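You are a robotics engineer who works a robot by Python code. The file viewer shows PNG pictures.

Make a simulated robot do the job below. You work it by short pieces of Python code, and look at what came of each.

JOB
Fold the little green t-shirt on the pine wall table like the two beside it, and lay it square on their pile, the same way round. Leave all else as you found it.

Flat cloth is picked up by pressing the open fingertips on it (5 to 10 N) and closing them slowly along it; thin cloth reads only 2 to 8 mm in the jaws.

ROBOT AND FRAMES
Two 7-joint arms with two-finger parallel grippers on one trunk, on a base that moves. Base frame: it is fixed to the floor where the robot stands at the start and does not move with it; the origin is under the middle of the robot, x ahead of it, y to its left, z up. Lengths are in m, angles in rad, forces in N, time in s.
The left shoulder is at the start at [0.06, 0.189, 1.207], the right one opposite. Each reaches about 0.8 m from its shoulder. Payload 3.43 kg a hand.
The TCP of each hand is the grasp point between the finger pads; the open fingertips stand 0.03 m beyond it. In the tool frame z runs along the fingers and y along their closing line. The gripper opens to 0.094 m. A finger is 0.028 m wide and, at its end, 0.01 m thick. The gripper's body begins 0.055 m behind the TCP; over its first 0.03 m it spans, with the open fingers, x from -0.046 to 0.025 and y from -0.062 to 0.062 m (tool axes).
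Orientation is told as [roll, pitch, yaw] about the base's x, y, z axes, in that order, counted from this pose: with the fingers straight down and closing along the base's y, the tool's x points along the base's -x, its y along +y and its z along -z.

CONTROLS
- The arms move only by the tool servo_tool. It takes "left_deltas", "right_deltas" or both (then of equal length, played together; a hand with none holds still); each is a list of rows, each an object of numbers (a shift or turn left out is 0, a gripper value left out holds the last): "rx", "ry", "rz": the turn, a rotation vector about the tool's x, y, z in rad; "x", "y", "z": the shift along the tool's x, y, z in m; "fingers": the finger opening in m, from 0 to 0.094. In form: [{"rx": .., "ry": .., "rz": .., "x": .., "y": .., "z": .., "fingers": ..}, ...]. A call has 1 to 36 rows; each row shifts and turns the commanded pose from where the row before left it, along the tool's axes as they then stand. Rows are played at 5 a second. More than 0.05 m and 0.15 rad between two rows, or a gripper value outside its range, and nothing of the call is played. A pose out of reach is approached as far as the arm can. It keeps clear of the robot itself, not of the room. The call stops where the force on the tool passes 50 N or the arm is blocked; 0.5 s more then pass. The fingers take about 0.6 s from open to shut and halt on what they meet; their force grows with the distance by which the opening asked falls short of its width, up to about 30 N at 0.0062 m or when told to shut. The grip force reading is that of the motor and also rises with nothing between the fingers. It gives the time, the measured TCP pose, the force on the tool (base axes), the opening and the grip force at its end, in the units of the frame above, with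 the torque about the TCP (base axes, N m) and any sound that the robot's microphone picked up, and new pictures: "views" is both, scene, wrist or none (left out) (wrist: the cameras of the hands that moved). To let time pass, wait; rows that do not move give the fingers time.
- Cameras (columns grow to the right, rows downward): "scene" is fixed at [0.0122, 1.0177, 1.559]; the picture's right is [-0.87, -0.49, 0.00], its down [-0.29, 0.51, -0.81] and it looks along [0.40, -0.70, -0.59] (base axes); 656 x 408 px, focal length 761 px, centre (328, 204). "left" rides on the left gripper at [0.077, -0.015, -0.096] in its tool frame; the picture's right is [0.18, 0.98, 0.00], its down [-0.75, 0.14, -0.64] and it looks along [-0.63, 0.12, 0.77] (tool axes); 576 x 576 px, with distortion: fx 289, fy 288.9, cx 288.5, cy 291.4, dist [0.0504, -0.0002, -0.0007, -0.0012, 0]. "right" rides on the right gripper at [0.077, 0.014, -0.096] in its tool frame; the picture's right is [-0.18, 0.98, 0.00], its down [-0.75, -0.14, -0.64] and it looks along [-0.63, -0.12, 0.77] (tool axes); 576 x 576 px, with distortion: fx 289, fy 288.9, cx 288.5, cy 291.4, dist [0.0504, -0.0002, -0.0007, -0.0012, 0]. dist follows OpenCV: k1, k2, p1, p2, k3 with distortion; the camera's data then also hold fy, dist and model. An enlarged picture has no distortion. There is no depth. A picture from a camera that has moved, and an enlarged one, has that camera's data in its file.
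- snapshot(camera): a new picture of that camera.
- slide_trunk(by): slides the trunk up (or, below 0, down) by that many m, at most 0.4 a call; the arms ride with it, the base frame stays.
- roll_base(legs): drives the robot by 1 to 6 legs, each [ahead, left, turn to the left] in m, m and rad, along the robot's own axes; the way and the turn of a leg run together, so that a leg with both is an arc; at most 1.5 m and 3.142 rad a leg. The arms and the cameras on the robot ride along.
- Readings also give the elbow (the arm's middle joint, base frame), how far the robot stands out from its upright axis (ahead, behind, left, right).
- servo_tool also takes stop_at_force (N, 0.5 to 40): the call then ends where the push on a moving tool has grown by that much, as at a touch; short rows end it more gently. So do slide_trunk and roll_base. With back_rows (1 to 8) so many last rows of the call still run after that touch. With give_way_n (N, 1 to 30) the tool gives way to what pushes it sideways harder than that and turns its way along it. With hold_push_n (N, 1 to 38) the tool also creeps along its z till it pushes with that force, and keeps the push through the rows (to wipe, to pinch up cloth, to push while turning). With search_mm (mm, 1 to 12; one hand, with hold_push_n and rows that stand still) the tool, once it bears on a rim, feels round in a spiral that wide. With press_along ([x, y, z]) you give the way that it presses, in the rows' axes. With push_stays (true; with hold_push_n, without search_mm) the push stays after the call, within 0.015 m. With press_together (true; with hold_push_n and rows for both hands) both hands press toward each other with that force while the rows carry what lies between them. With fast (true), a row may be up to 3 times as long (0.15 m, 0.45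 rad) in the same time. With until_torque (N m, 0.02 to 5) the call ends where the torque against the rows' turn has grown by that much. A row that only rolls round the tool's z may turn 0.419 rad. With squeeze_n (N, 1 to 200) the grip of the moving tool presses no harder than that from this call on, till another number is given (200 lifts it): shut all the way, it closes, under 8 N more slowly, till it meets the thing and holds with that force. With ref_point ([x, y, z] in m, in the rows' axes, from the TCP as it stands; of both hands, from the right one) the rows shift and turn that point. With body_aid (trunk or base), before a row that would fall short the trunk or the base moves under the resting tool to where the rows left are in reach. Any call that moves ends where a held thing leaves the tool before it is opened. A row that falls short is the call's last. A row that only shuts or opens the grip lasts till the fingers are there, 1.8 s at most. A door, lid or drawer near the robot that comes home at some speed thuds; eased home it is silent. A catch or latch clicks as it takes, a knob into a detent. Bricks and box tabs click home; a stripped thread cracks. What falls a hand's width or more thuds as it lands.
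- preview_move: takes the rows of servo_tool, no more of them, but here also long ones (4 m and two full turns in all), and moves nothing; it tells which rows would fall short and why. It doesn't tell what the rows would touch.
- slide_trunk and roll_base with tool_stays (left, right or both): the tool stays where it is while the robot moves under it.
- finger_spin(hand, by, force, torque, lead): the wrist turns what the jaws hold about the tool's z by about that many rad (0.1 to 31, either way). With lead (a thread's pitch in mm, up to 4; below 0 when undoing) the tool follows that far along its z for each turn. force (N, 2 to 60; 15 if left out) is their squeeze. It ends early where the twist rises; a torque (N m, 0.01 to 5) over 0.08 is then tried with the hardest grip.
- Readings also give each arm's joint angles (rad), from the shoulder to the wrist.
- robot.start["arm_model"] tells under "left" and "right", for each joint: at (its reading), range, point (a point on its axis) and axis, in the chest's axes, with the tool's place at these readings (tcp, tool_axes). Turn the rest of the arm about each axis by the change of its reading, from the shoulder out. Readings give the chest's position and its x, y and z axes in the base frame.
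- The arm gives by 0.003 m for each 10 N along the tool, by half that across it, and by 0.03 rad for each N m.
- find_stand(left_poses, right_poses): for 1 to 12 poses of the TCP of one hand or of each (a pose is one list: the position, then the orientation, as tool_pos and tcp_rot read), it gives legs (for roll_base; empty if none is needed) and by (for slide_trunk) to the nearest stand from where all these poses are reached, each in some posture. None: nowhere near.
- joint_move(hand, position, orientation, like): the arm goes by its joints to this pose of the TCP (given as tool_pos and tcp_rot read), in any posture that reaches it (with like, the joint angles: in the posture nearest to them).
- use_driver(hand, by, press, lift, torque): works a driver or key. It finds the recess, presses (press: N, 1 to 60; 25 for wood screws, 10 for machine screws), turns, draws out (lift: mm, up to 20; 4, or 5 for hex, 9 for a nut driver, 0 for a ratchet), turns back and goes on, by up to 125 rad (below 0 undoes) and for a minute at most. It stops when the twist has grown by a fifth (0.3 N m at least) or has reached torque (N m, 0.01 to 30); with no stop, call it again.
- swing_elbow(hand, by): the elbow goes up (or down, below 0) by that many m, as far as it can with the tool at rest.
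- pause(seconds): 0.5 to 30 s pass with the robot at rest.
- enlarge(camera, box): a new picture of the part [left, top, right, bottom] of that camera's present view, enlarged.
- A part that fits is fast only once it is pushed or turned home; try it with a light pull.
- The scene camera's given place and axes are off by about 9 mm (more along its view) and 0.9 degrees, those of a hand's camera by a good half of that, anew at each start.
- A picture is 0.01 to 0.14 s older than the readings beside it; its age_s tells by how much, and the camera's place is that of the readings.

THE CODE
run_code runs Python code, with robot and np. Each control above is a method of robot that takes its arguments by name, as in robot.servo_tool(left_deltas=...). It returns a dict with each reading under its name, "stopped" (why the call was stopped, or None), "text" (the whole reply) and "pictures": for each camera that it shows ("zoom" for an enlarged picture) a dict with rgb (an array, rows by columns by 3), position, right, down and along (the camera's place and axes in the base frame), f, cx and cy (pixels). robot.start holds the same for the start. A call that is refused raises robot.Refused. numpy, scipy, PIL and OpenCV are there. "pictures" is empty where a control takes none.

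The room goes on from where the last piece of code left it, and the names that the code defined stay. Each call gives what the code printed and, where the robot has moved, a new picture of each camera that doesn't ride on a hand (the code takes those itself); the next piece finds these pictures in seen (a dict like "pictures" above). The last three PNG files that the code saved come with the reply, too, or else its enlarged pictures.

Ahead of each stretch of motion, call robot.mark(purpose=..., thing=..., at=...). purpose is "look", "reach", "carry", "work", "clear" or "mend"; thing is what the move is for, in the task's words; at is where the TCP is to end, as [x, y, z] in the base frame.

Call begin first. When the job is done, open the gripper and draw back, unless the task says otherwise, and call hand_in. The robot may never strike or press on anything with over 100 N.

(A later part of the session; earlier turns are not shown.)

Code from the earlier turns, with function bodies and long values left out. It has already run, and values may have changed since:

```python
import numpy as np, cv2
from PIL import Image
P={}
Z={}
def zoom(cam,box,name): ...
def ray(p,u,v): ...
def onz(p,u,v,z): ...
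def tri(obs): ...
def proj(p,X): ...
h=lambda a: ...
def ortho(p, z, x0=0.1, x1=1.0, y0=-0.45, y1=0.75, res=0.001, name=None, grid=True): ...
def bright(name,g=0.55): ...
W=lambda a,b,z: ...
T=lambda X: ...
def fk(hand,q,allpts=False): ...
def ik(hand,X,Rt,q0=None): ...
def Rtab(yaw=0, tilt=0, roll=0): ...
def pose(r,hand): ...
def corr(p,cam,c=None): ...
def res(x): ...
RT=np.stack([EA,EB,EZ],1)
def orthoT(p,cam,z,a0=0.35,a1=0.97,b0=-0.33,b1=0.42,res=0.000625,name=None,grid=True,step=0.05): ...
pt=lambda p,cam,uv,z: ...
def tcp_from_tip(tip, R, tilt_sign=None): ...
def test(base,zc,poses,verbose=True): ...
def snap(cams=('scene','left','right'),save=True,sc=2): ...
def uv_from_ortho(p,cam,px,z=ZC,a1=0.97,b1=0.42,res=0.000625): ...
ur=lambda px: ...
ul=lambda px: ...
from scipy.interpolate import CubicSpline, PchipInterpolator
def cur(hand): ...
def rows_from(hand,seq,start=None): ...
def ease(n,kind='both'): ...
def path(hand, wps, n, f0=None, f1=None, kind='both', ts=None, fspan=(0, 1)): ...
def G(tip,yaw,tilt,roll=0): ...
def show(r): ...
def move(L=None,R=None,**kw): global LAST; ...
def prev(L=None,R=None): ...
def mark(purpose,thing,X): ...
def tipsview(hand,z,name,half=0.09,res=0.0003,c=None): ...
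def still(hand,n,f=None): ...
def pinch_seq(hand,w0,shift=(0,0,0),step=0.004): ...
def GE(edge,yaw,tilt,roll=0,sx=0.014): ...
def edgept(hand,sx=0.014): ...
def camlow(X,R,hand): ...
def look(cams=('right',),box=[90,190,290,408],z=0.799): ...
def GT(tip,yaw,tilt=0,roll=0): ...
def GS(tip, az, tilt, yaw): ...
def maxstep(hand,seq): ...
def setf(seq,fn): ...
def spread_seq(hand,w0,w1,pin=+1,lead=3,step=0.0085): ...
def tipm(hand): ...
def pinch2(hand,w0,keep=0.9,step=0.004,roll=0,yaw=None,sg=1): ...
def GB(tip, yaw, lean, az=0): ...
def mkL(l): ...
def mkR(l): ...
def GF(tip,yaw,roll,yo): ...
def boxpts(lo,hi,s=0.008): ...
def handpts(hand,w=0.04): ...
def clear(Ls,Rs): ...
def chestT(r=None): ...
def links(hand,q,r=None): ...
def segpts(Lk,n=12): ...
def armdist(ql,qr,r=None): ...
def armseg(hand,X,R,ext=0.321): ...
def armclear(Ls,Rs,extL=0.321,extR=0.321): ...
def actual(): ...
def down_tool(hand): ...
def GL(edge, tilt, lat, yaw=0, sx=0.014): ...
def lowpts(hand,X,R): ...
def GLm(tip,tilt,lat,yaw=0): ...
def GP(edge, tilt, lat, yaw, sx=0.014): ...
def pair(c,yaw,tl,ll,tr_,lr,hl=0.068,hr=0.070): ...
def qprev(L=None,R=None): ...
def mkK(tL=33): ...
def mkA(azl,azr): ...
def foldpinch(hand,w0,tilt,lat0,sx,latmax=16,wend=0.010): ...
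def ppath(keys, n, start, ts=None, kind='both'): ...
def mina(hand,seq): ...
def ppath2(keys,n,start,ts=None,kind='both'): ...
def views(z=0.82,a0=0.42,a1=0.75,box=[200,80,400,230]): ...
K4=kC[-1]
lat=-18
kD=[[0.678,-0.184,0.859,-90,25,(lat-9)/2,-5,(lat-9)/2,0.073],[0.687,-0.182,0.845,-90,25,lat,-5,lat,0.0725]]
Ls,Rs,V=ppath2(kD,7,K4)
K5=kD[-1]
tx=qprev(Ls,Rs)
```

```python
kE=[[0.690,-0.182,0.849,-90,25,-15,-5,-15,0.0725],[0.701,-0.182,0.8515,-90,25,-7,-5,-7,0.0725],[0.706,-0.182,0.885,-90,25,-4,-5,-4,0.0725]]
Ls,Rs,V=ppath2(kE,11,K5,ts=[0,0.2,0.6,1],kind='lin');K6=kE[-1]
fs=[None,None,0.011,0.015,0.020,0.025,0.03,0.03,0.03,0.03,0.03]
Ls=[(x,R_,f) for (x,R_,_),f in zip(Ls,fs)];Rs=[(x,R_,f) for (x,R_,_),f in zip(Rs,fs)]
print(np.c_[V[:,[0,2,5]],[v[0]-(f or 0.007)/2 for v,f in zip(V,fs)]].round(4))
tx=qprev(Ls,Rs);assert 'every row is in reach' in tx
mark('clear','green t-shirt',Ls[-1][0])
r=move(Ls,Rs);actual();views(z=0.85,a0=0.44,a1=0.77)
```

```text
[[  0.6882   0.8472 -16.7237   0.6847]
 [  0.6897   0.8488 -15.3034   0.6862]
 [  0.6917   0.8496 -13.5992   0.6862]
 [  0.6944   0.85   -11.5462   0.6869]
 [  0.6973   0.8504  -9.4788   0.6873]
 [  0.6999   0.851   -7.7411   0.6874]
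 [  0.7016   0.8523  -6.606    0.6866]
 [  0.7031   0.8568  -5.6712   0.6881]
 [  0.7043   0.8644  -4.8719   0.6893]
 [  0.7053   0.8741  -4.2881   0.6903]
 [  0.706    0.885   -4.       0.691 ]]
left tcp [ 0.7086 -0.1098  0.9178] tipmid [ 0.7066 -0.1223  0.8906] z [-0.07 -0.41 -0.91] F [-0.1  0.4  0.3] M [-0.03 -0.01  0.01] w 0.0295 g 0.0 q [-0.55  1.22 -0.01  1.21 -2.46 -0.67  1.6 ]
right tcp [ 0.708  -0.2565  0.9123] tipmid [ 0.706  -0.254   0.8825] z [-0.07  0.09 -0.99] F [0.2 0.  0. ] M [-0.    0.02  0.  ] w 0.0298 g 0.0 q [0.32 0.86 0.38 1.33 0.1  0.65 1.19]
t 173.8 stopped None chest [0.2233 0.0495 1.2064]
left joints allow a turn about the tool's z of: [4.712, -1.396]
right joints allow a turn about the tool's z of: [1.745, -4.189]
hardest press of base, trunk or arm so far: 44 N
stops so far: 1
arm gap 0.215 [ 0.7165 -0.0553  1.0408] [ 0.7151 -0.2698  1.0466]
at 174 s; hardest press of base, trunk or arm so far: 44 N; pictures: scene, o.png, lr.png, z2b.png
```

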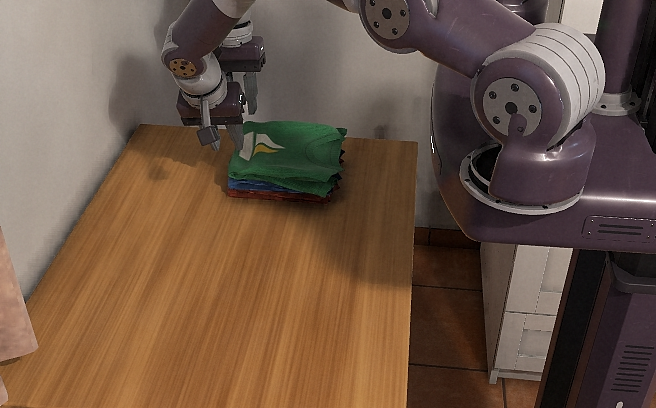

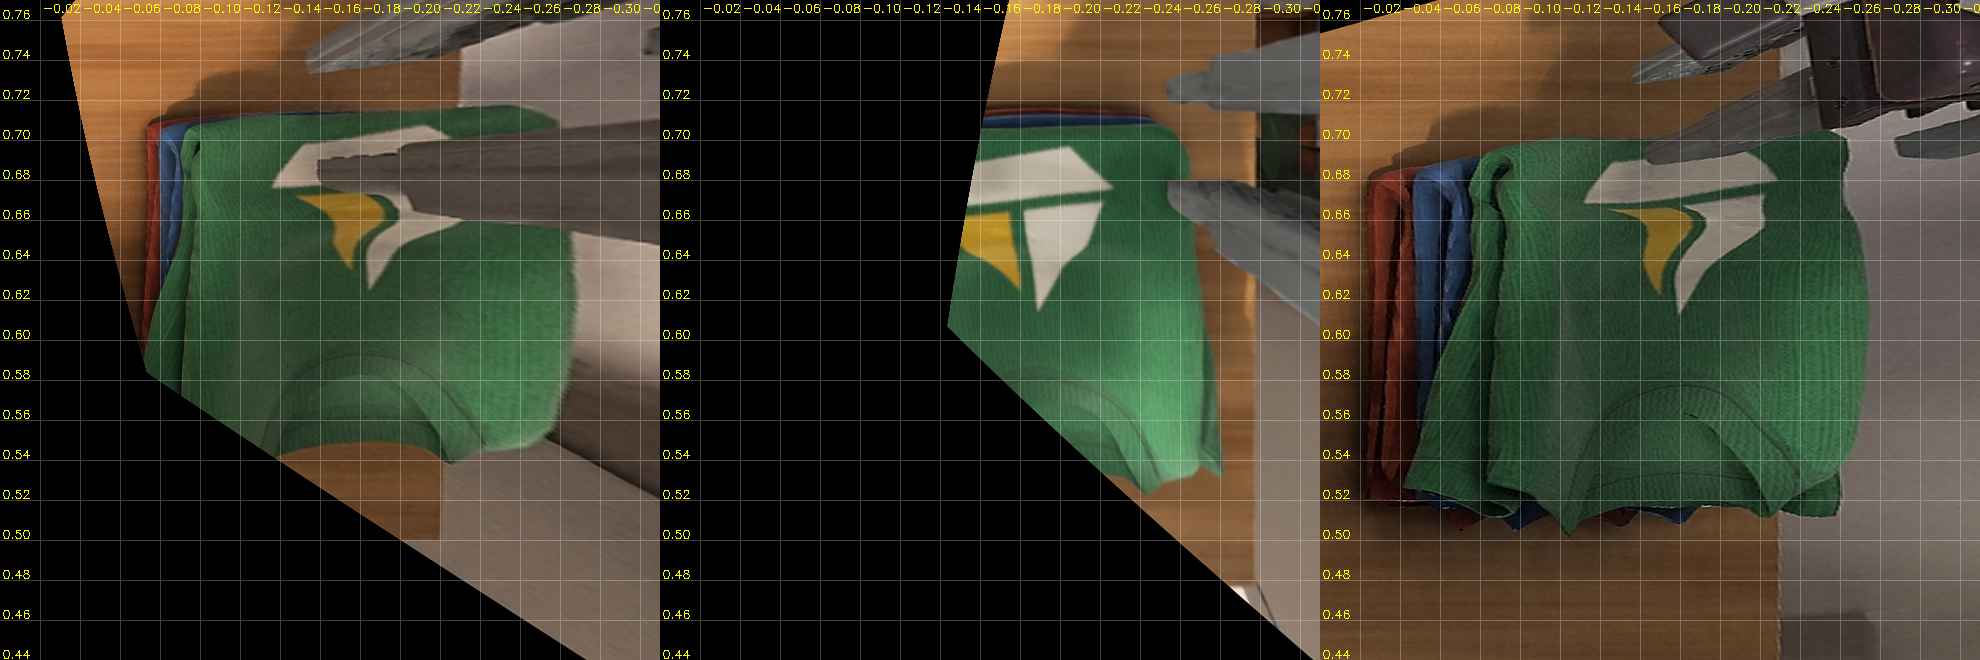

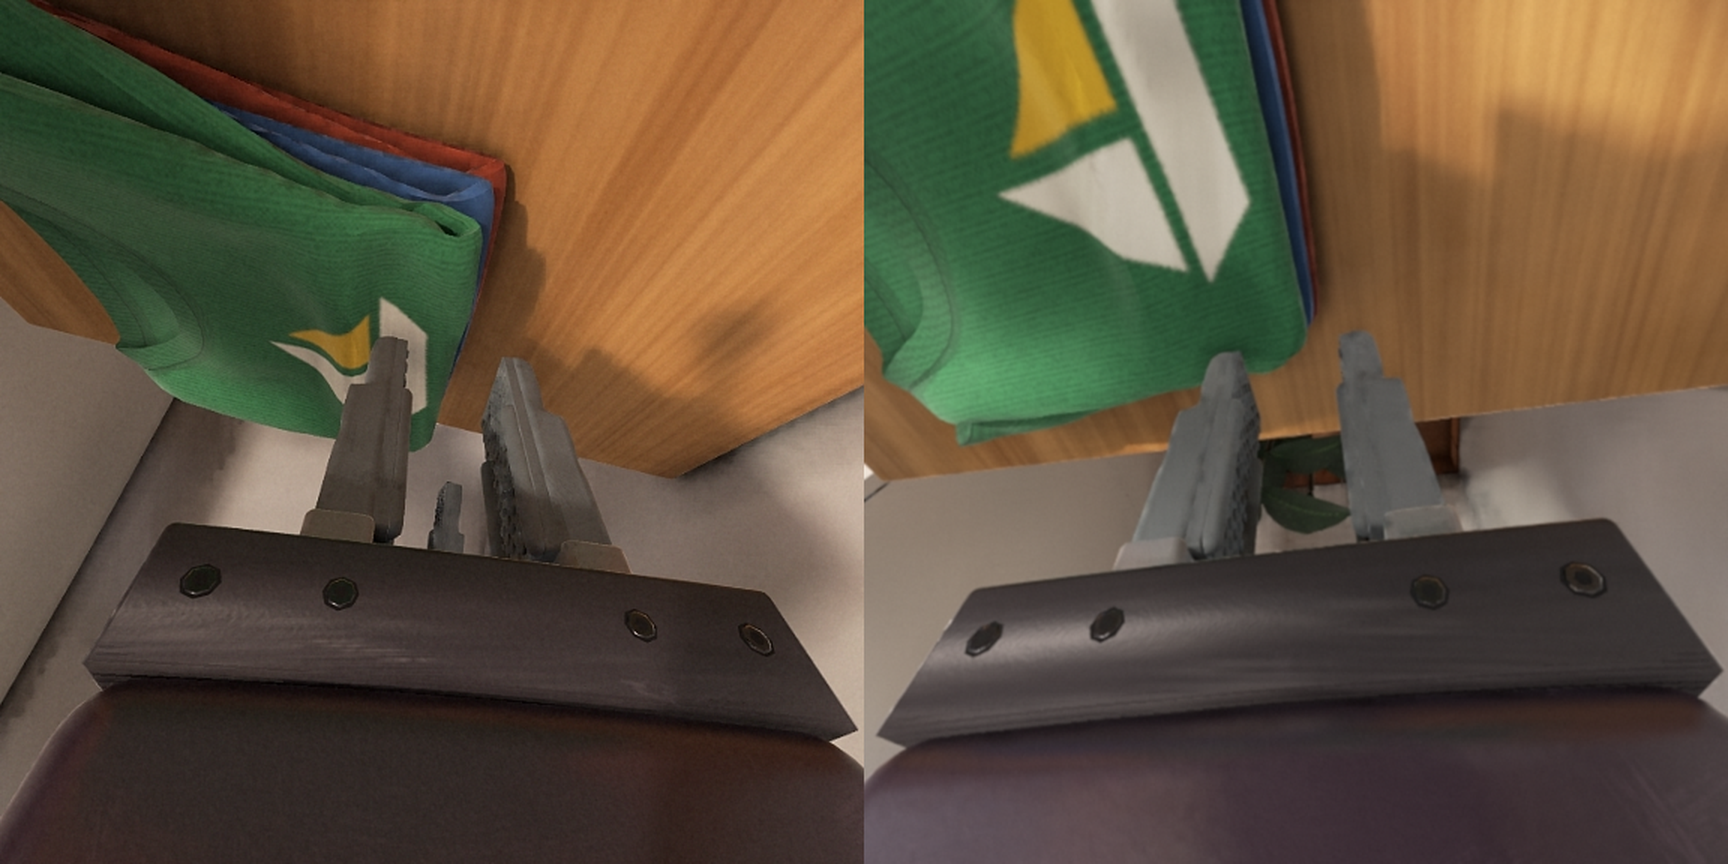

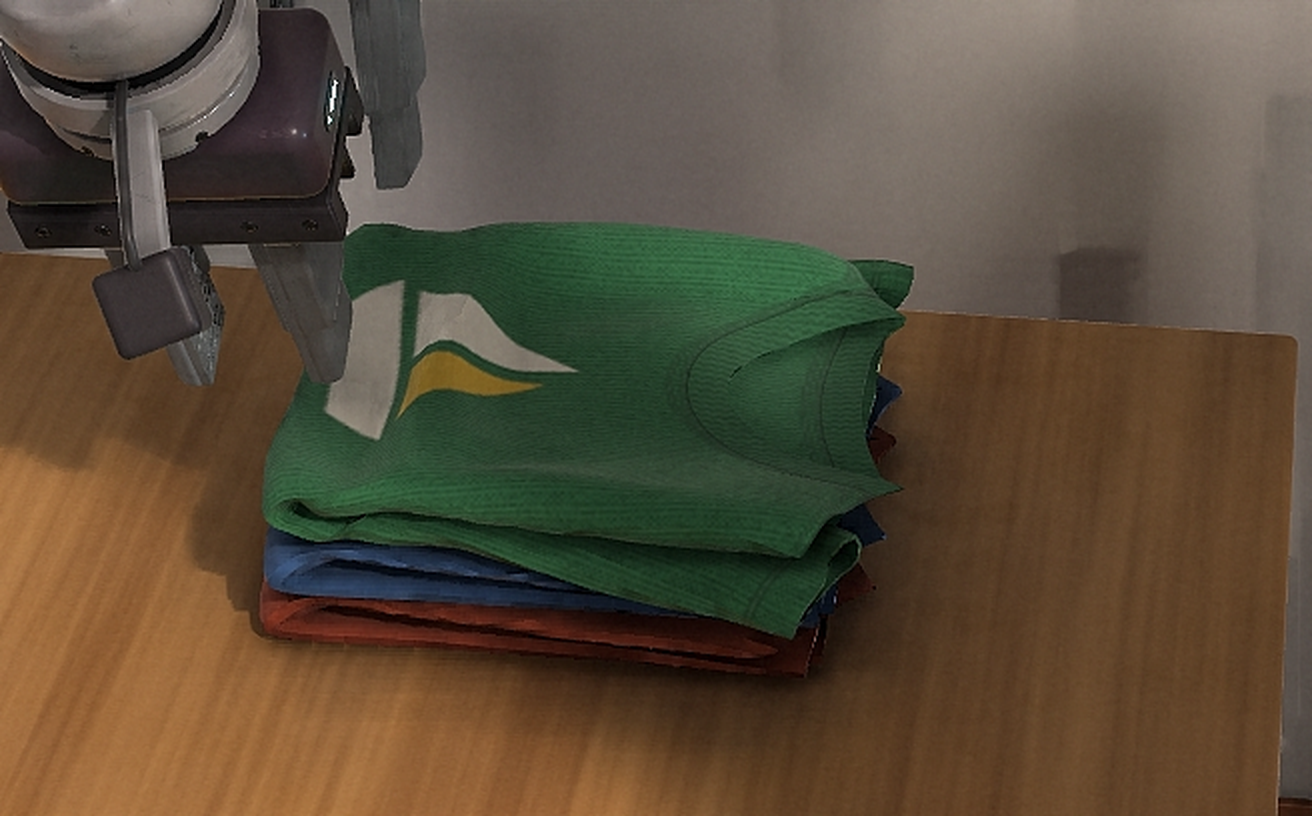

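```python
S=corr(Z['z2'],'scene');Lc=corr(P['left'],'left');Rc=corr(P['right'],'right')
s=lambda u,v:(S,u/2,v/2);l=lambda u,v:(Lc,u/1.5,v/1.5);rr=lambda u,v:(Rc,(u-864)/1.5,v/1.5)
F=dict(sail=[s(578,372),l(271,343),rr(999,195)],yel=[s(543,384),l(290,333),rr(1012,157)],hullL=[s(380,439),l(384,298)],hullR=[s(404,280),rr(1211,281)],sailR=[s(420,293),rr(1186,271)],
 tipR=[s(905,322),l(114,347),rr(879,375)],hemR=[s(913,267),rr(960,442)],foldL=[s(275,520),l(470,222)],blueL=[s(272,585),l(488,183)],redL=[s(264,630),l(500,163)],foldR=[s(352,230),rr(1295,355),l(425,447)],
 sailmid=[s(465,294),rr(1115,250)])
for k,o in F.items():
    X,e=tri(o);print(k,T(X).round(3),np.round(e,4))
    if len(o)==3:
        for i in range(3):
            X,e=tri([o[j] for j in range(3) if j!=i]);print('    ',T(X).round(3),np.round(e,4))
zoom('scene',[222,112,352,204],'z4')
im=Image.open('z4.png');im.resize((im.width*2,im.height*2),Image.LANCZOS).save('z4b.png')
zoom('right',[0,130,230,330],'z3');zoom('left',[0,0,330,310],'z1');Image.open('z4b.png').save('z4b.png')
```

```text
sail [ 0.617 -0.19   0.846] [0.0039 0.0067 0.0045]
     [ 0.621 -0.189  0.851] [0.0046 0.0046]
     [ 0.613 -0.188  0.845] [0.0016 0.0016]
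     [ 0.618 -0.208  0.834] [0.0019 0.0019]
yel [ 0.627 -0.181  0.845] [0.0032 0.0065 0.0044]
     [ 0.631 -0.18   0.849] [0.0048 0.0048]
     [ 0.623 -0.179  0.845] [0.0012 0.0012]
     [ 0.628 -0.199  0.832] [0.0005 0.0005]
hullL [ 0.675 -0.159  0.831] [0.0011 0.0011]
hullR [ 0.678 -0.225  0.852] [0.0009 0.0009]
sailR [ 0.671 -0.22   0.851] [0.0018 0.0018]
tipR [ 0.515 -0.246  0.838] [0.0035 0.0064 0.0056]
     [ 0.522 -0.243  0.844] [0.0049 0.0049]
     [ 0.512 -0.244  0.839] [0.0028 0.0028]
     [ 0.515 -0.257  0.83 ] [0.0019 0.0019]
hemR [ 0.514 -0.288  0.833] [0.0014 0.0014]
foldL [ 0.702 -0.112  0.828] [0.0031 0.0031]
blueL [ 0.706 -0.113  0.802] [0.0037 0.0037]
redL [ 0.71  -0.117  0.782] [0.0033 0.0033]
foldR [ 0.707 -0.257  0.854] [0.0045 0.0048 0.0085]
     [ 0.709 -0.254  0.858] [0.0062 0.0062]
     [ 0.715 -0.293  0.834] [0.0053 0.0053]
     [ 0.703 -0.258  0.851] [0.0012 0.0012]
sailmid [ 0.653 -0.208  0.86 ] [0.0021 0.0021]
z4 (408, 656, 3) {'position': array([0.0122, 1.0177, 1.559 ]), 'right': array([-0.8714, -0.4906,  0.    ]), 'down': array([-0.2891,  0.5134, -0.808 ]), 'along': array([ 0.3964, -0.7041, -0.5892]), 'f': 3376.4, 'cx': 509.8, 'cy': 408.0, 'age_s': 0.051}
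z3 (576, 576, 3) {'position': array([0.7441, 0.1113, 1.0129]), 'right': array([ 0.9736,  0.2132, -0.0819]), 'down': array([ 0.2202, -0.781 ,  0.5844]), 'along': array([ 0.0606, -0.587 , -0.8073]), 'f': 764.9, 'cx': 727.6, 'cy': 446.7, 'age_s': 0.043}
z1 (576, 576, 3) {'position': array([0.6426, 0.2731, 0.9741]), 'right': array([ 0.8273,  0.5406, -0.1529]), 'down': array([ 0.3594, -0.2999,  0.8837]), 'along': array([ 0.4318, -0.7861, -0.4423]), 'f': 526.0, 'cx': 500.5, 'cy': 509.5, 'age_s': 0.049}
at 174 s; hardest press of base, trunk or arm so far: 44 N; pictures: z3.png, z1.png, z4b.png
```

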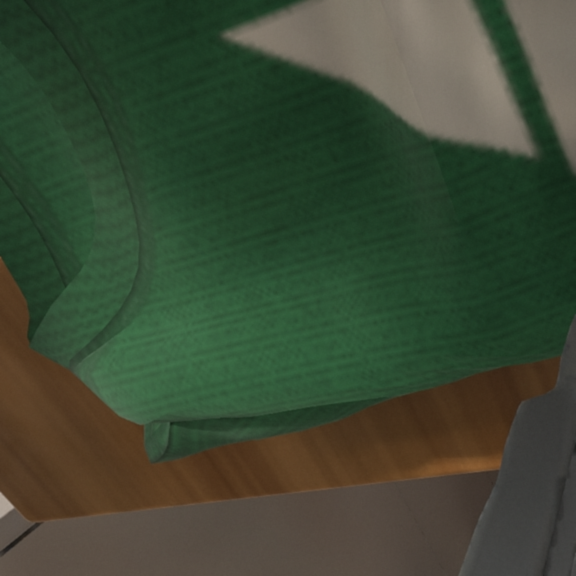

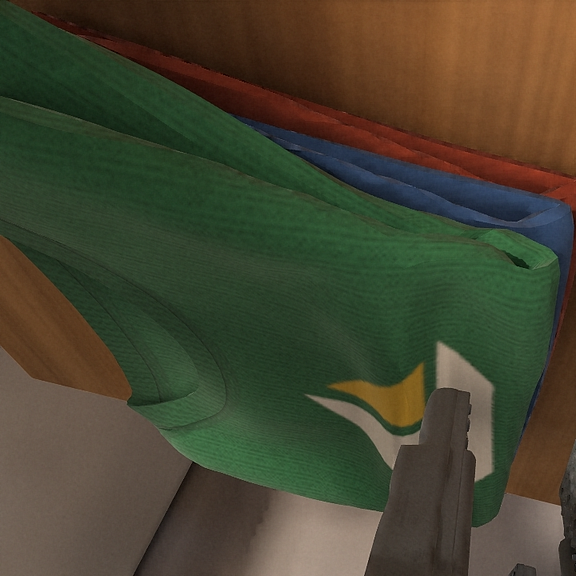

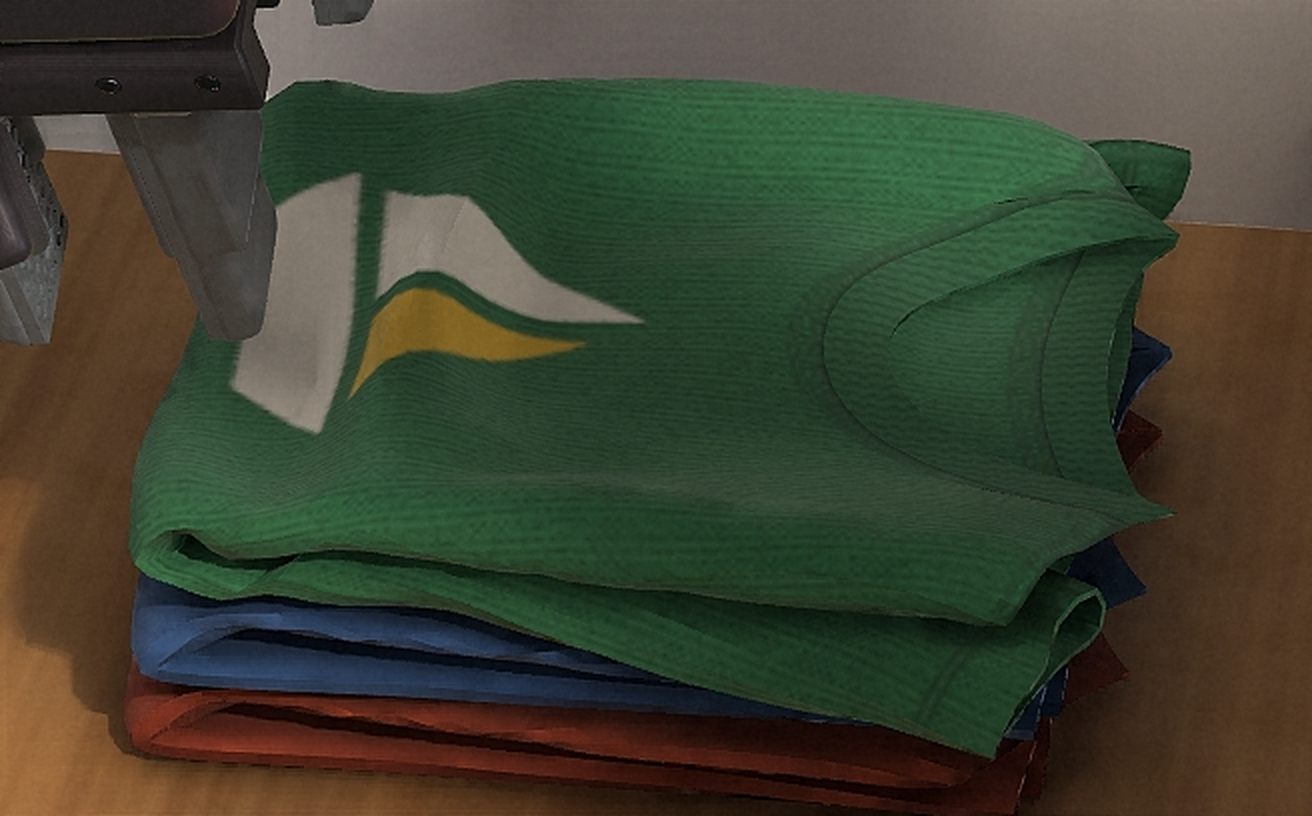

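```python
S4=corr(Z['z4'],'scene')
def onb(p,u,v,b):
    o,d=ray(p,u,v);o=T(o);d=RT.T@d;return o+d*(b-o[1])/d[1]
for uv in[(330,82),(440,92),(640,79),(850,90),(1000,112),(1090,142),(1188,152)]:
    print(uv,[onb(S4,uv[0]/2,uv[1]/2,b).round(3) for b in(-0.25,-0.265,-0.28)])
print('left side')
for nm,uv in dict(hemL=(993,757),hemL_mid=(700,690),colL=(1010,623),colLmid=(600,580),loop=(1100,605),foldL=(150,570),blueL=(160,678),blueLfront=(1030,738),redL=(150,752),redfront=(1020,812),tipL=(1172,515),bluetipL=(1145,593),bluetipR=(1170,355)).items():
    print(nm,[onb(S4,uv[0]/2,uv[1]/2,b).round(3) for b in(-0.08,-0.095,-0.11,-0.135)])
ims=[orthoT(P['right'],'right',z,a0=0.48,a1=0.74,b0=-0.32,b1=-0.12,res=0.0004,step=0.02) for z in(0.833,0.855)]+[orthoT(P['left'],'left',z,a0=0.48,a1=0.74,b0=-0.2,b1=-0.04,res=0.0004,step=0.02) for z in(0.82,0.84)]
Image.fromarray(np.hstack(ims)).save('o.png')
```

```text
(330, 82) [array([ 0.69 , -0.25 ,  0.858]), array([ 0.694, -0.265,  0.849]), array([ 0.697, -0.28 ,  0.84 ])]
(440, 92) [array([ 0.667, -0.25 ,  0.857]), array([ 0.67 , -0.265,  0.848]), array([ 0.674, -0.28 ,  0.839])]
(640, 79) [array([ 0.625, -0.25 ,  0.863]), array([ 0.628, -0.265,  0.854]), array([ 0.631, -0.28 ,  0.845])]
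(850, 90) [array([ 0.581, -0.25 ,  0.864]), array([ 0.584, -0.265,  0.855]), array([ 0.586, -0.28 ,  0.846])]
(1000, 112) [array([ 0.551, -0.25 ,  0.861]), array([ 0.552, -0.265,  0.852]), array([ 0.554, -0.28 ,  0.843])]
(1090, 142) [array([ 0.532, -0.25 ,  0.855]), array([ 0.534, -0.265,  0.846]), array([ 0.535, -0.28 ,  0.837])]
(1188, 152) [array([ 0.512, -0.25 ,  0.854]), array([ 0.513, -0.265,  0.845]), array([ 0.515, -0.28 ,  0.836])]
left side
hemL [array([ 0.531, -0.08 ,  0.822]), array([ 0.533, -0.095,  0.811]), array([ 0.535, -0.11 ,  0.8  ]), array([ 0.538, -0.135,  0.782])]
hemL_mid [array([ 0.586, -0.08 ,  0.832]), array([ 0.589, -0.095,  0.822]), array([ 0.592, -0.11 ,  0.811]), array([ 0.596, -0.135,  0.793])]
colL [array([ 0.528, -0.08 ,  0.853]), array([ 0.53 , -0.095,  0.842]), array([ 0.531, -0.11 ,  0.832]), array([ 0.535, -0.135,  0.814])]
colLmid [array([ 0.604, -0.08 ,  0.856]), array([ 0.607, -0.095,  0.845]), array([ 0.61 , -0.11 ,  0.835]), array([ 0.615, -0.135,  0.818])]
loop [array([ 0.511, -0.08 ,  0.858]), array([ 0.513, -0.095,  0.848]), array([ 0.514, -0.11 ,  0.837]), array([ 0.517, -0.135,  0.82 ])]
foldL [array([ 0.69 , -0.08 ,  0.851]), array([ 0.694, -0.095,  0.841]), array([ 0.698, -0.11 ,  0.83 ]), array([ 0.705, -0.135,  0.813])]
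blueL [array([ 0.69 , -0.08 ,  0.826]), array([ 0.694, -0.095,  0.816]), array([ 0.698, -0.11 ,  0.805]), array([ 0.705, -0.135,  0.787])]
blueLfront [array([ 0.524, -0.08 ,  0.827]), array([ 0.526, -0.095,  0.816]), array([ 0.528, -0.11 ,  0.805]), array([ 0.531, -0.135,  0.787])]
redL [array([ 0.693, -0.08 ,  0.809]), array([ 0.697, -0.095,  0.798]), array([ 0.702, -0.11 ,  0.787]), array([ 0.709, -0.135,  0.768])]
redfront [array([ 0.526, -0.08 ,  0.809]), array([ 0.528, -0.095,  0.798]), array([ 0.53 , -0.11 ,  0.787]), array([ 0.533, -0.135,  0.769])]
tipL [array([ 0.498, -0.08 ,  0.879]), array([ 0.5  , -0.095,  0.869]), array([ 0.501, -0.11 ,  0.859]), array([ 0.503, -0.135,  0.842])]
bluetipL [array([ 0.503, -0.08 ,  0.861]), array([ 0.504, -0.095,  0.851]), array([ 0.506, -0.11 ,  0.841]), array([ 0.508, -0.135,  0.823])]
bluetipR [array([ 0.499, -0.08 ,  0.913]), array([ 0.5  , -0.095,  0.904]), array([ 0.502, -0.11 ,  0.894]), array([ 0.504, -0.135,  0.878])]
at 174 s; hardest press of base, trunk or arm so far: 44 N; pictures: o.png
```

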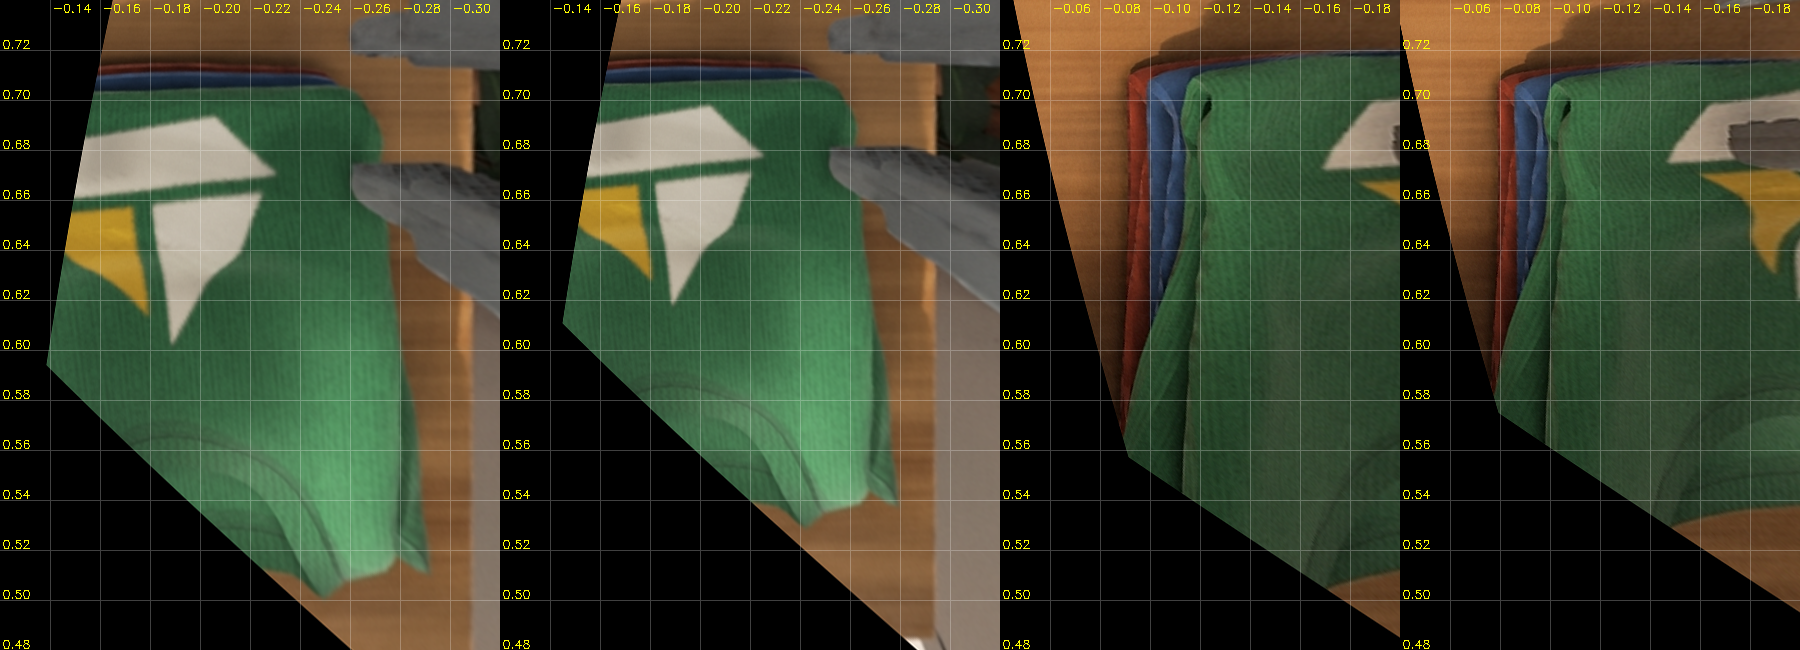

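```python
def sideL(a,b,z,tilt=18,lat=-3): return GP([a,b,z],tilt,lat,-90,sx=-0.014)
def sideR(a,b,z,tilt=-8,lat=-3): return GP([a,b,z],tilt,lat,-90,sx=0.014)
def corner(hand):
    X,R=cur(hand);return X+R@[(-0.014 if hand=='left' else 0.014),0,0.03]
def spath(fn,keys,n,f=None,kind='both',ts=None):
    A=np.array(keys,float)
    if ts is None:
        L=np.linalg.norm(np.diff(A[:,:3],axis=0),axis=1)+1e-4;ts=np.r_[0,np.cumsum(L)]/L.sum()
    V=PchipInterpolator(ts,A)(np.clip(ease(n,kind),0,1))
    return [(*fn(*v),f) for v in V]
cL=corner('left');cR=corner('right');print(cL,cR)
hL=[0.552,-0.062,0.885,18,-3];hR=[0.548,-0.304,0.885,-8,-3]
Ls=spath(sideL,[[*cL,25,-4],[0.63,-0.092,0.905,21,-3],hL],10,0.024)
Rs=spath(sideR,[[*cR,-5,-4],[0.63,-0.275,0.90,-7,-3],hR],10,0.024)
print(clear(Ls,Rs).min(),armclear(Ls,Rs).min(),maxstep('left',Ls) if False else '');tx=qprev(Ls,Rs);print(tx)
assert 'every row is in reach' in tx
mark('reach','green t-shirt',Rs[-1][0])
r=move(Ls,Rs);actual();views(z=0.83,a0=0.44,a1=0.77)
```

```text
[ 0.7072 -0.135   0.8964] [ 0.7061 -0.24    0.8837]
0.024 0.247 
every row is in reach
left tcp [ 0.5532 -0.0383  0.9082] tipmid [ 0.5517 -0.0477  0.8797] z [-0.05 -0.31 -0.95] F [-0.4  0.6  0.2] M [-0.05 -0.03  0.02] w 0.0236 g 0.1 q [-0.66  0.7   0.47  1.76 -1.79 -0.29  0.9 ]
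right tcp [ 0.5494 -0.3217  0.9123] tipmid [ 0.548  -0.3175  0.8826] z [-0.04  0.14 -0.99] F [ 0.2  0.  -0.2] M [0.   0.03 0.02] w 0.0239 g 0.0 q [0.67 0.56 0.61 1.71 0.23 0.38 0.7 ]
t 176.2 stopped None chest [0.2222 0.0493 1.2064]
left joints allow a turn about the tool's z of: [4.712, -2.269]
right joints allow a turn about the tool's z of: [2.269, -3.665]
hardest press of base, trunk or arm so far: 44 N
stops so far: 1
arm gap 0.3 [0.5179 0.0567 1.3041] [ 0.3323 -0.1787  1.3036]
at 176 s; hardest press of base, trunk or arm so far: 44 N; pictures: scene, o.png, lr.png, z2b.png
```

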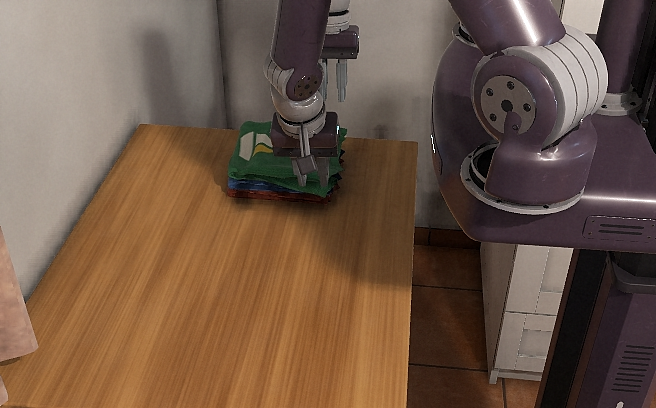

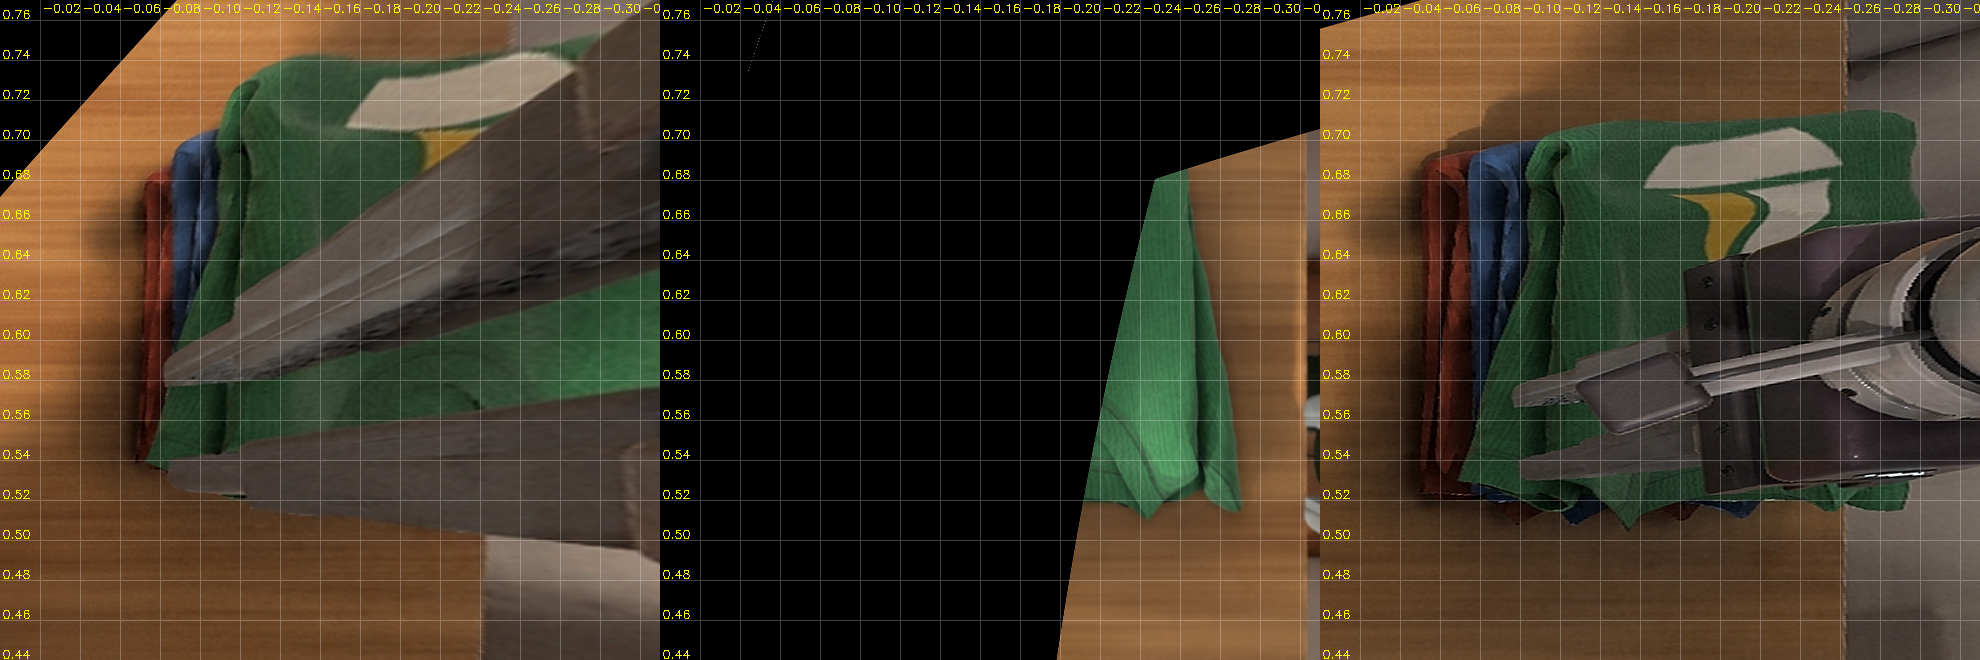

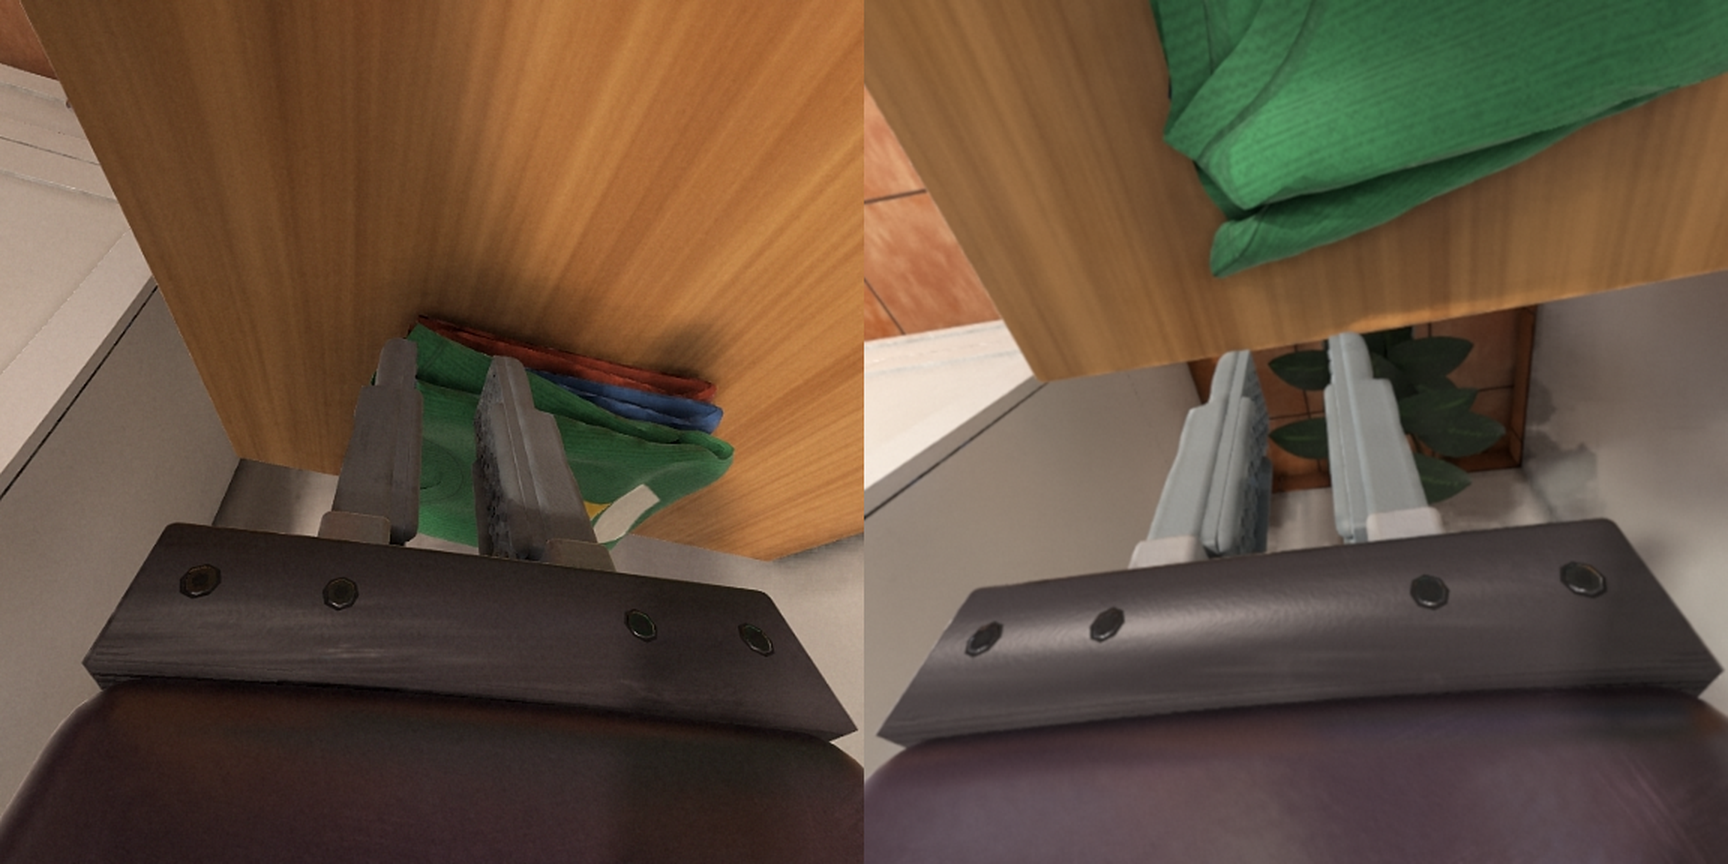

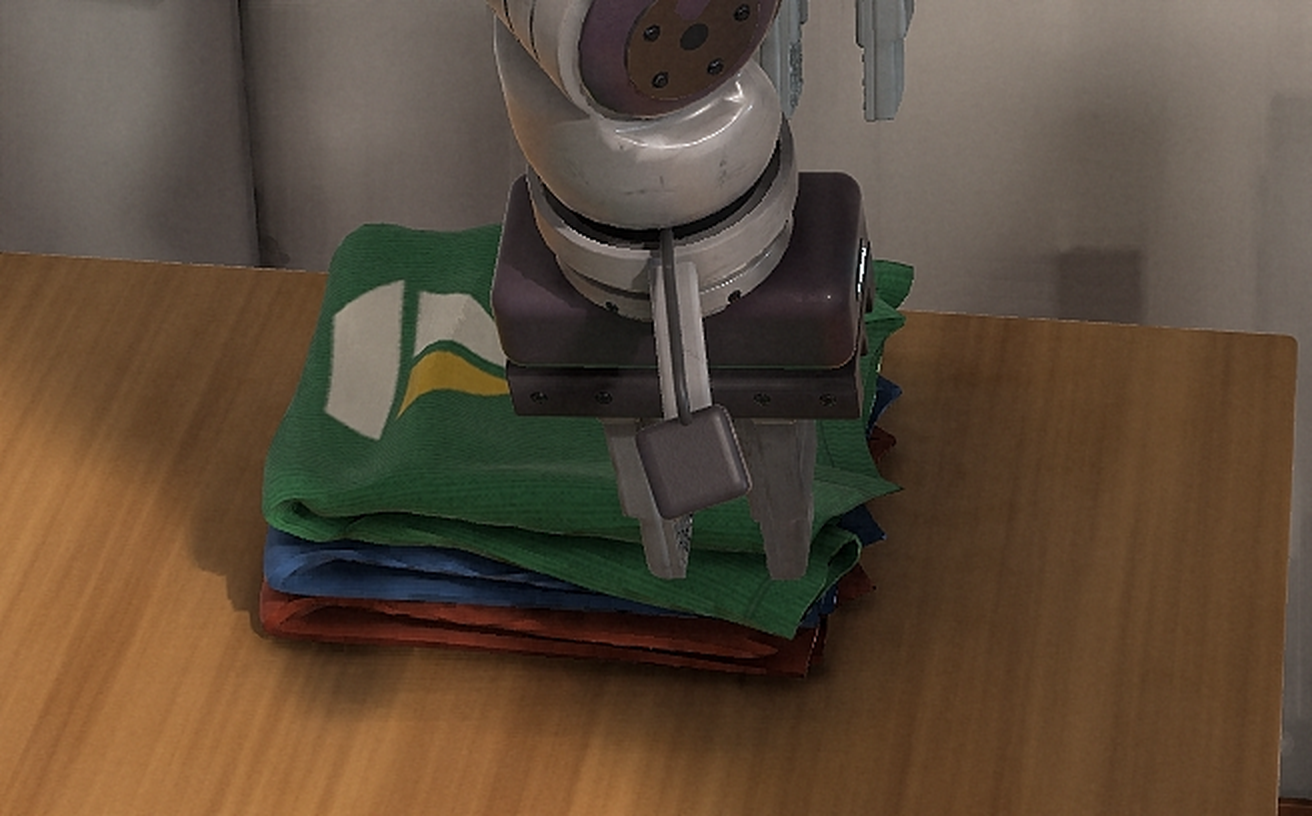

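```python
pL=[0.552,-0.101,0.834,18,-3];pR=[0.54,-0.263,0.838,-8,-3]
ts=[0,0.3,0.45,0.75,1]
Ls=spath(sideL,[hL,[0.552,-0.063,0.828,18,-3],[0.552,-0.070,0.812,18,-3],[0.552,-0.088,0.818,18,-3],pL],15,None,kind='lin',ts=ts)
Rs=spath(sideR,[hR,[0.543,-0.305,0.834,-8,-3],[0.54,-0.298,0.819,-8,-3],[0.54,-0.277,0.824,-8,-3],pR],15,None,kind='lin',ts=ts)
print(clear(Ls,Rs).min(),armclear(Ls,Rs).min());tx=qprev(Ls,Rs);print(tx)
assert 'every row is in reach' in tx
mark('work','green t-shirt',Rs[-1][0])
r=move(Ls,Rs);actual();views(z=0.835,a0=0.44,a1=0.77)
```

```text
0.061 0.255
every row is in reach
left tcp [ 0.5535 -0.0782  0.8581] tipmid [ 0.5521 -0.0876  0.8296] z [-0.05 -0.31 -0.95] F [-0.4  0.2 -0.1] M [-0.01 -0.04  0.02] w 0.0236 g 0.1 q [-0.74  0.9   0.44  1.59 -1.73 -0.27  0.92]
right tcp [ 0.5414 -0.2812  0.866 ] tipmid [ 0.5397 -0.2771  0.8363] z [-0.06  0.14 -0.99] F [ 0.1 -0.2  0.1] M [0.02 0.01 0.  ] w 0.0239 g 0.2 q [0.58 0.63 0.72 1.69 0.38 0.24 0.63]
t 179.8 stopped None chest [0.2225 0.0492 1.2064]
left joints allow a turn about the tool's z of: [4.887, -2.269]
right joints allow a turn about the tool's z of: [2.793, -3.84]
hardest press of base, trunk or arm so far: 44 N
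stops so far: 1
arm gap 0.264 [ 0.5586 -0.0373  0.9868] [ 0.5478 -0.3012  0.9999]
at 180 s; hardest press of base, trunk or arm so far: 44 N; pictures: scene, o.png, lr.png, z2b.png
```

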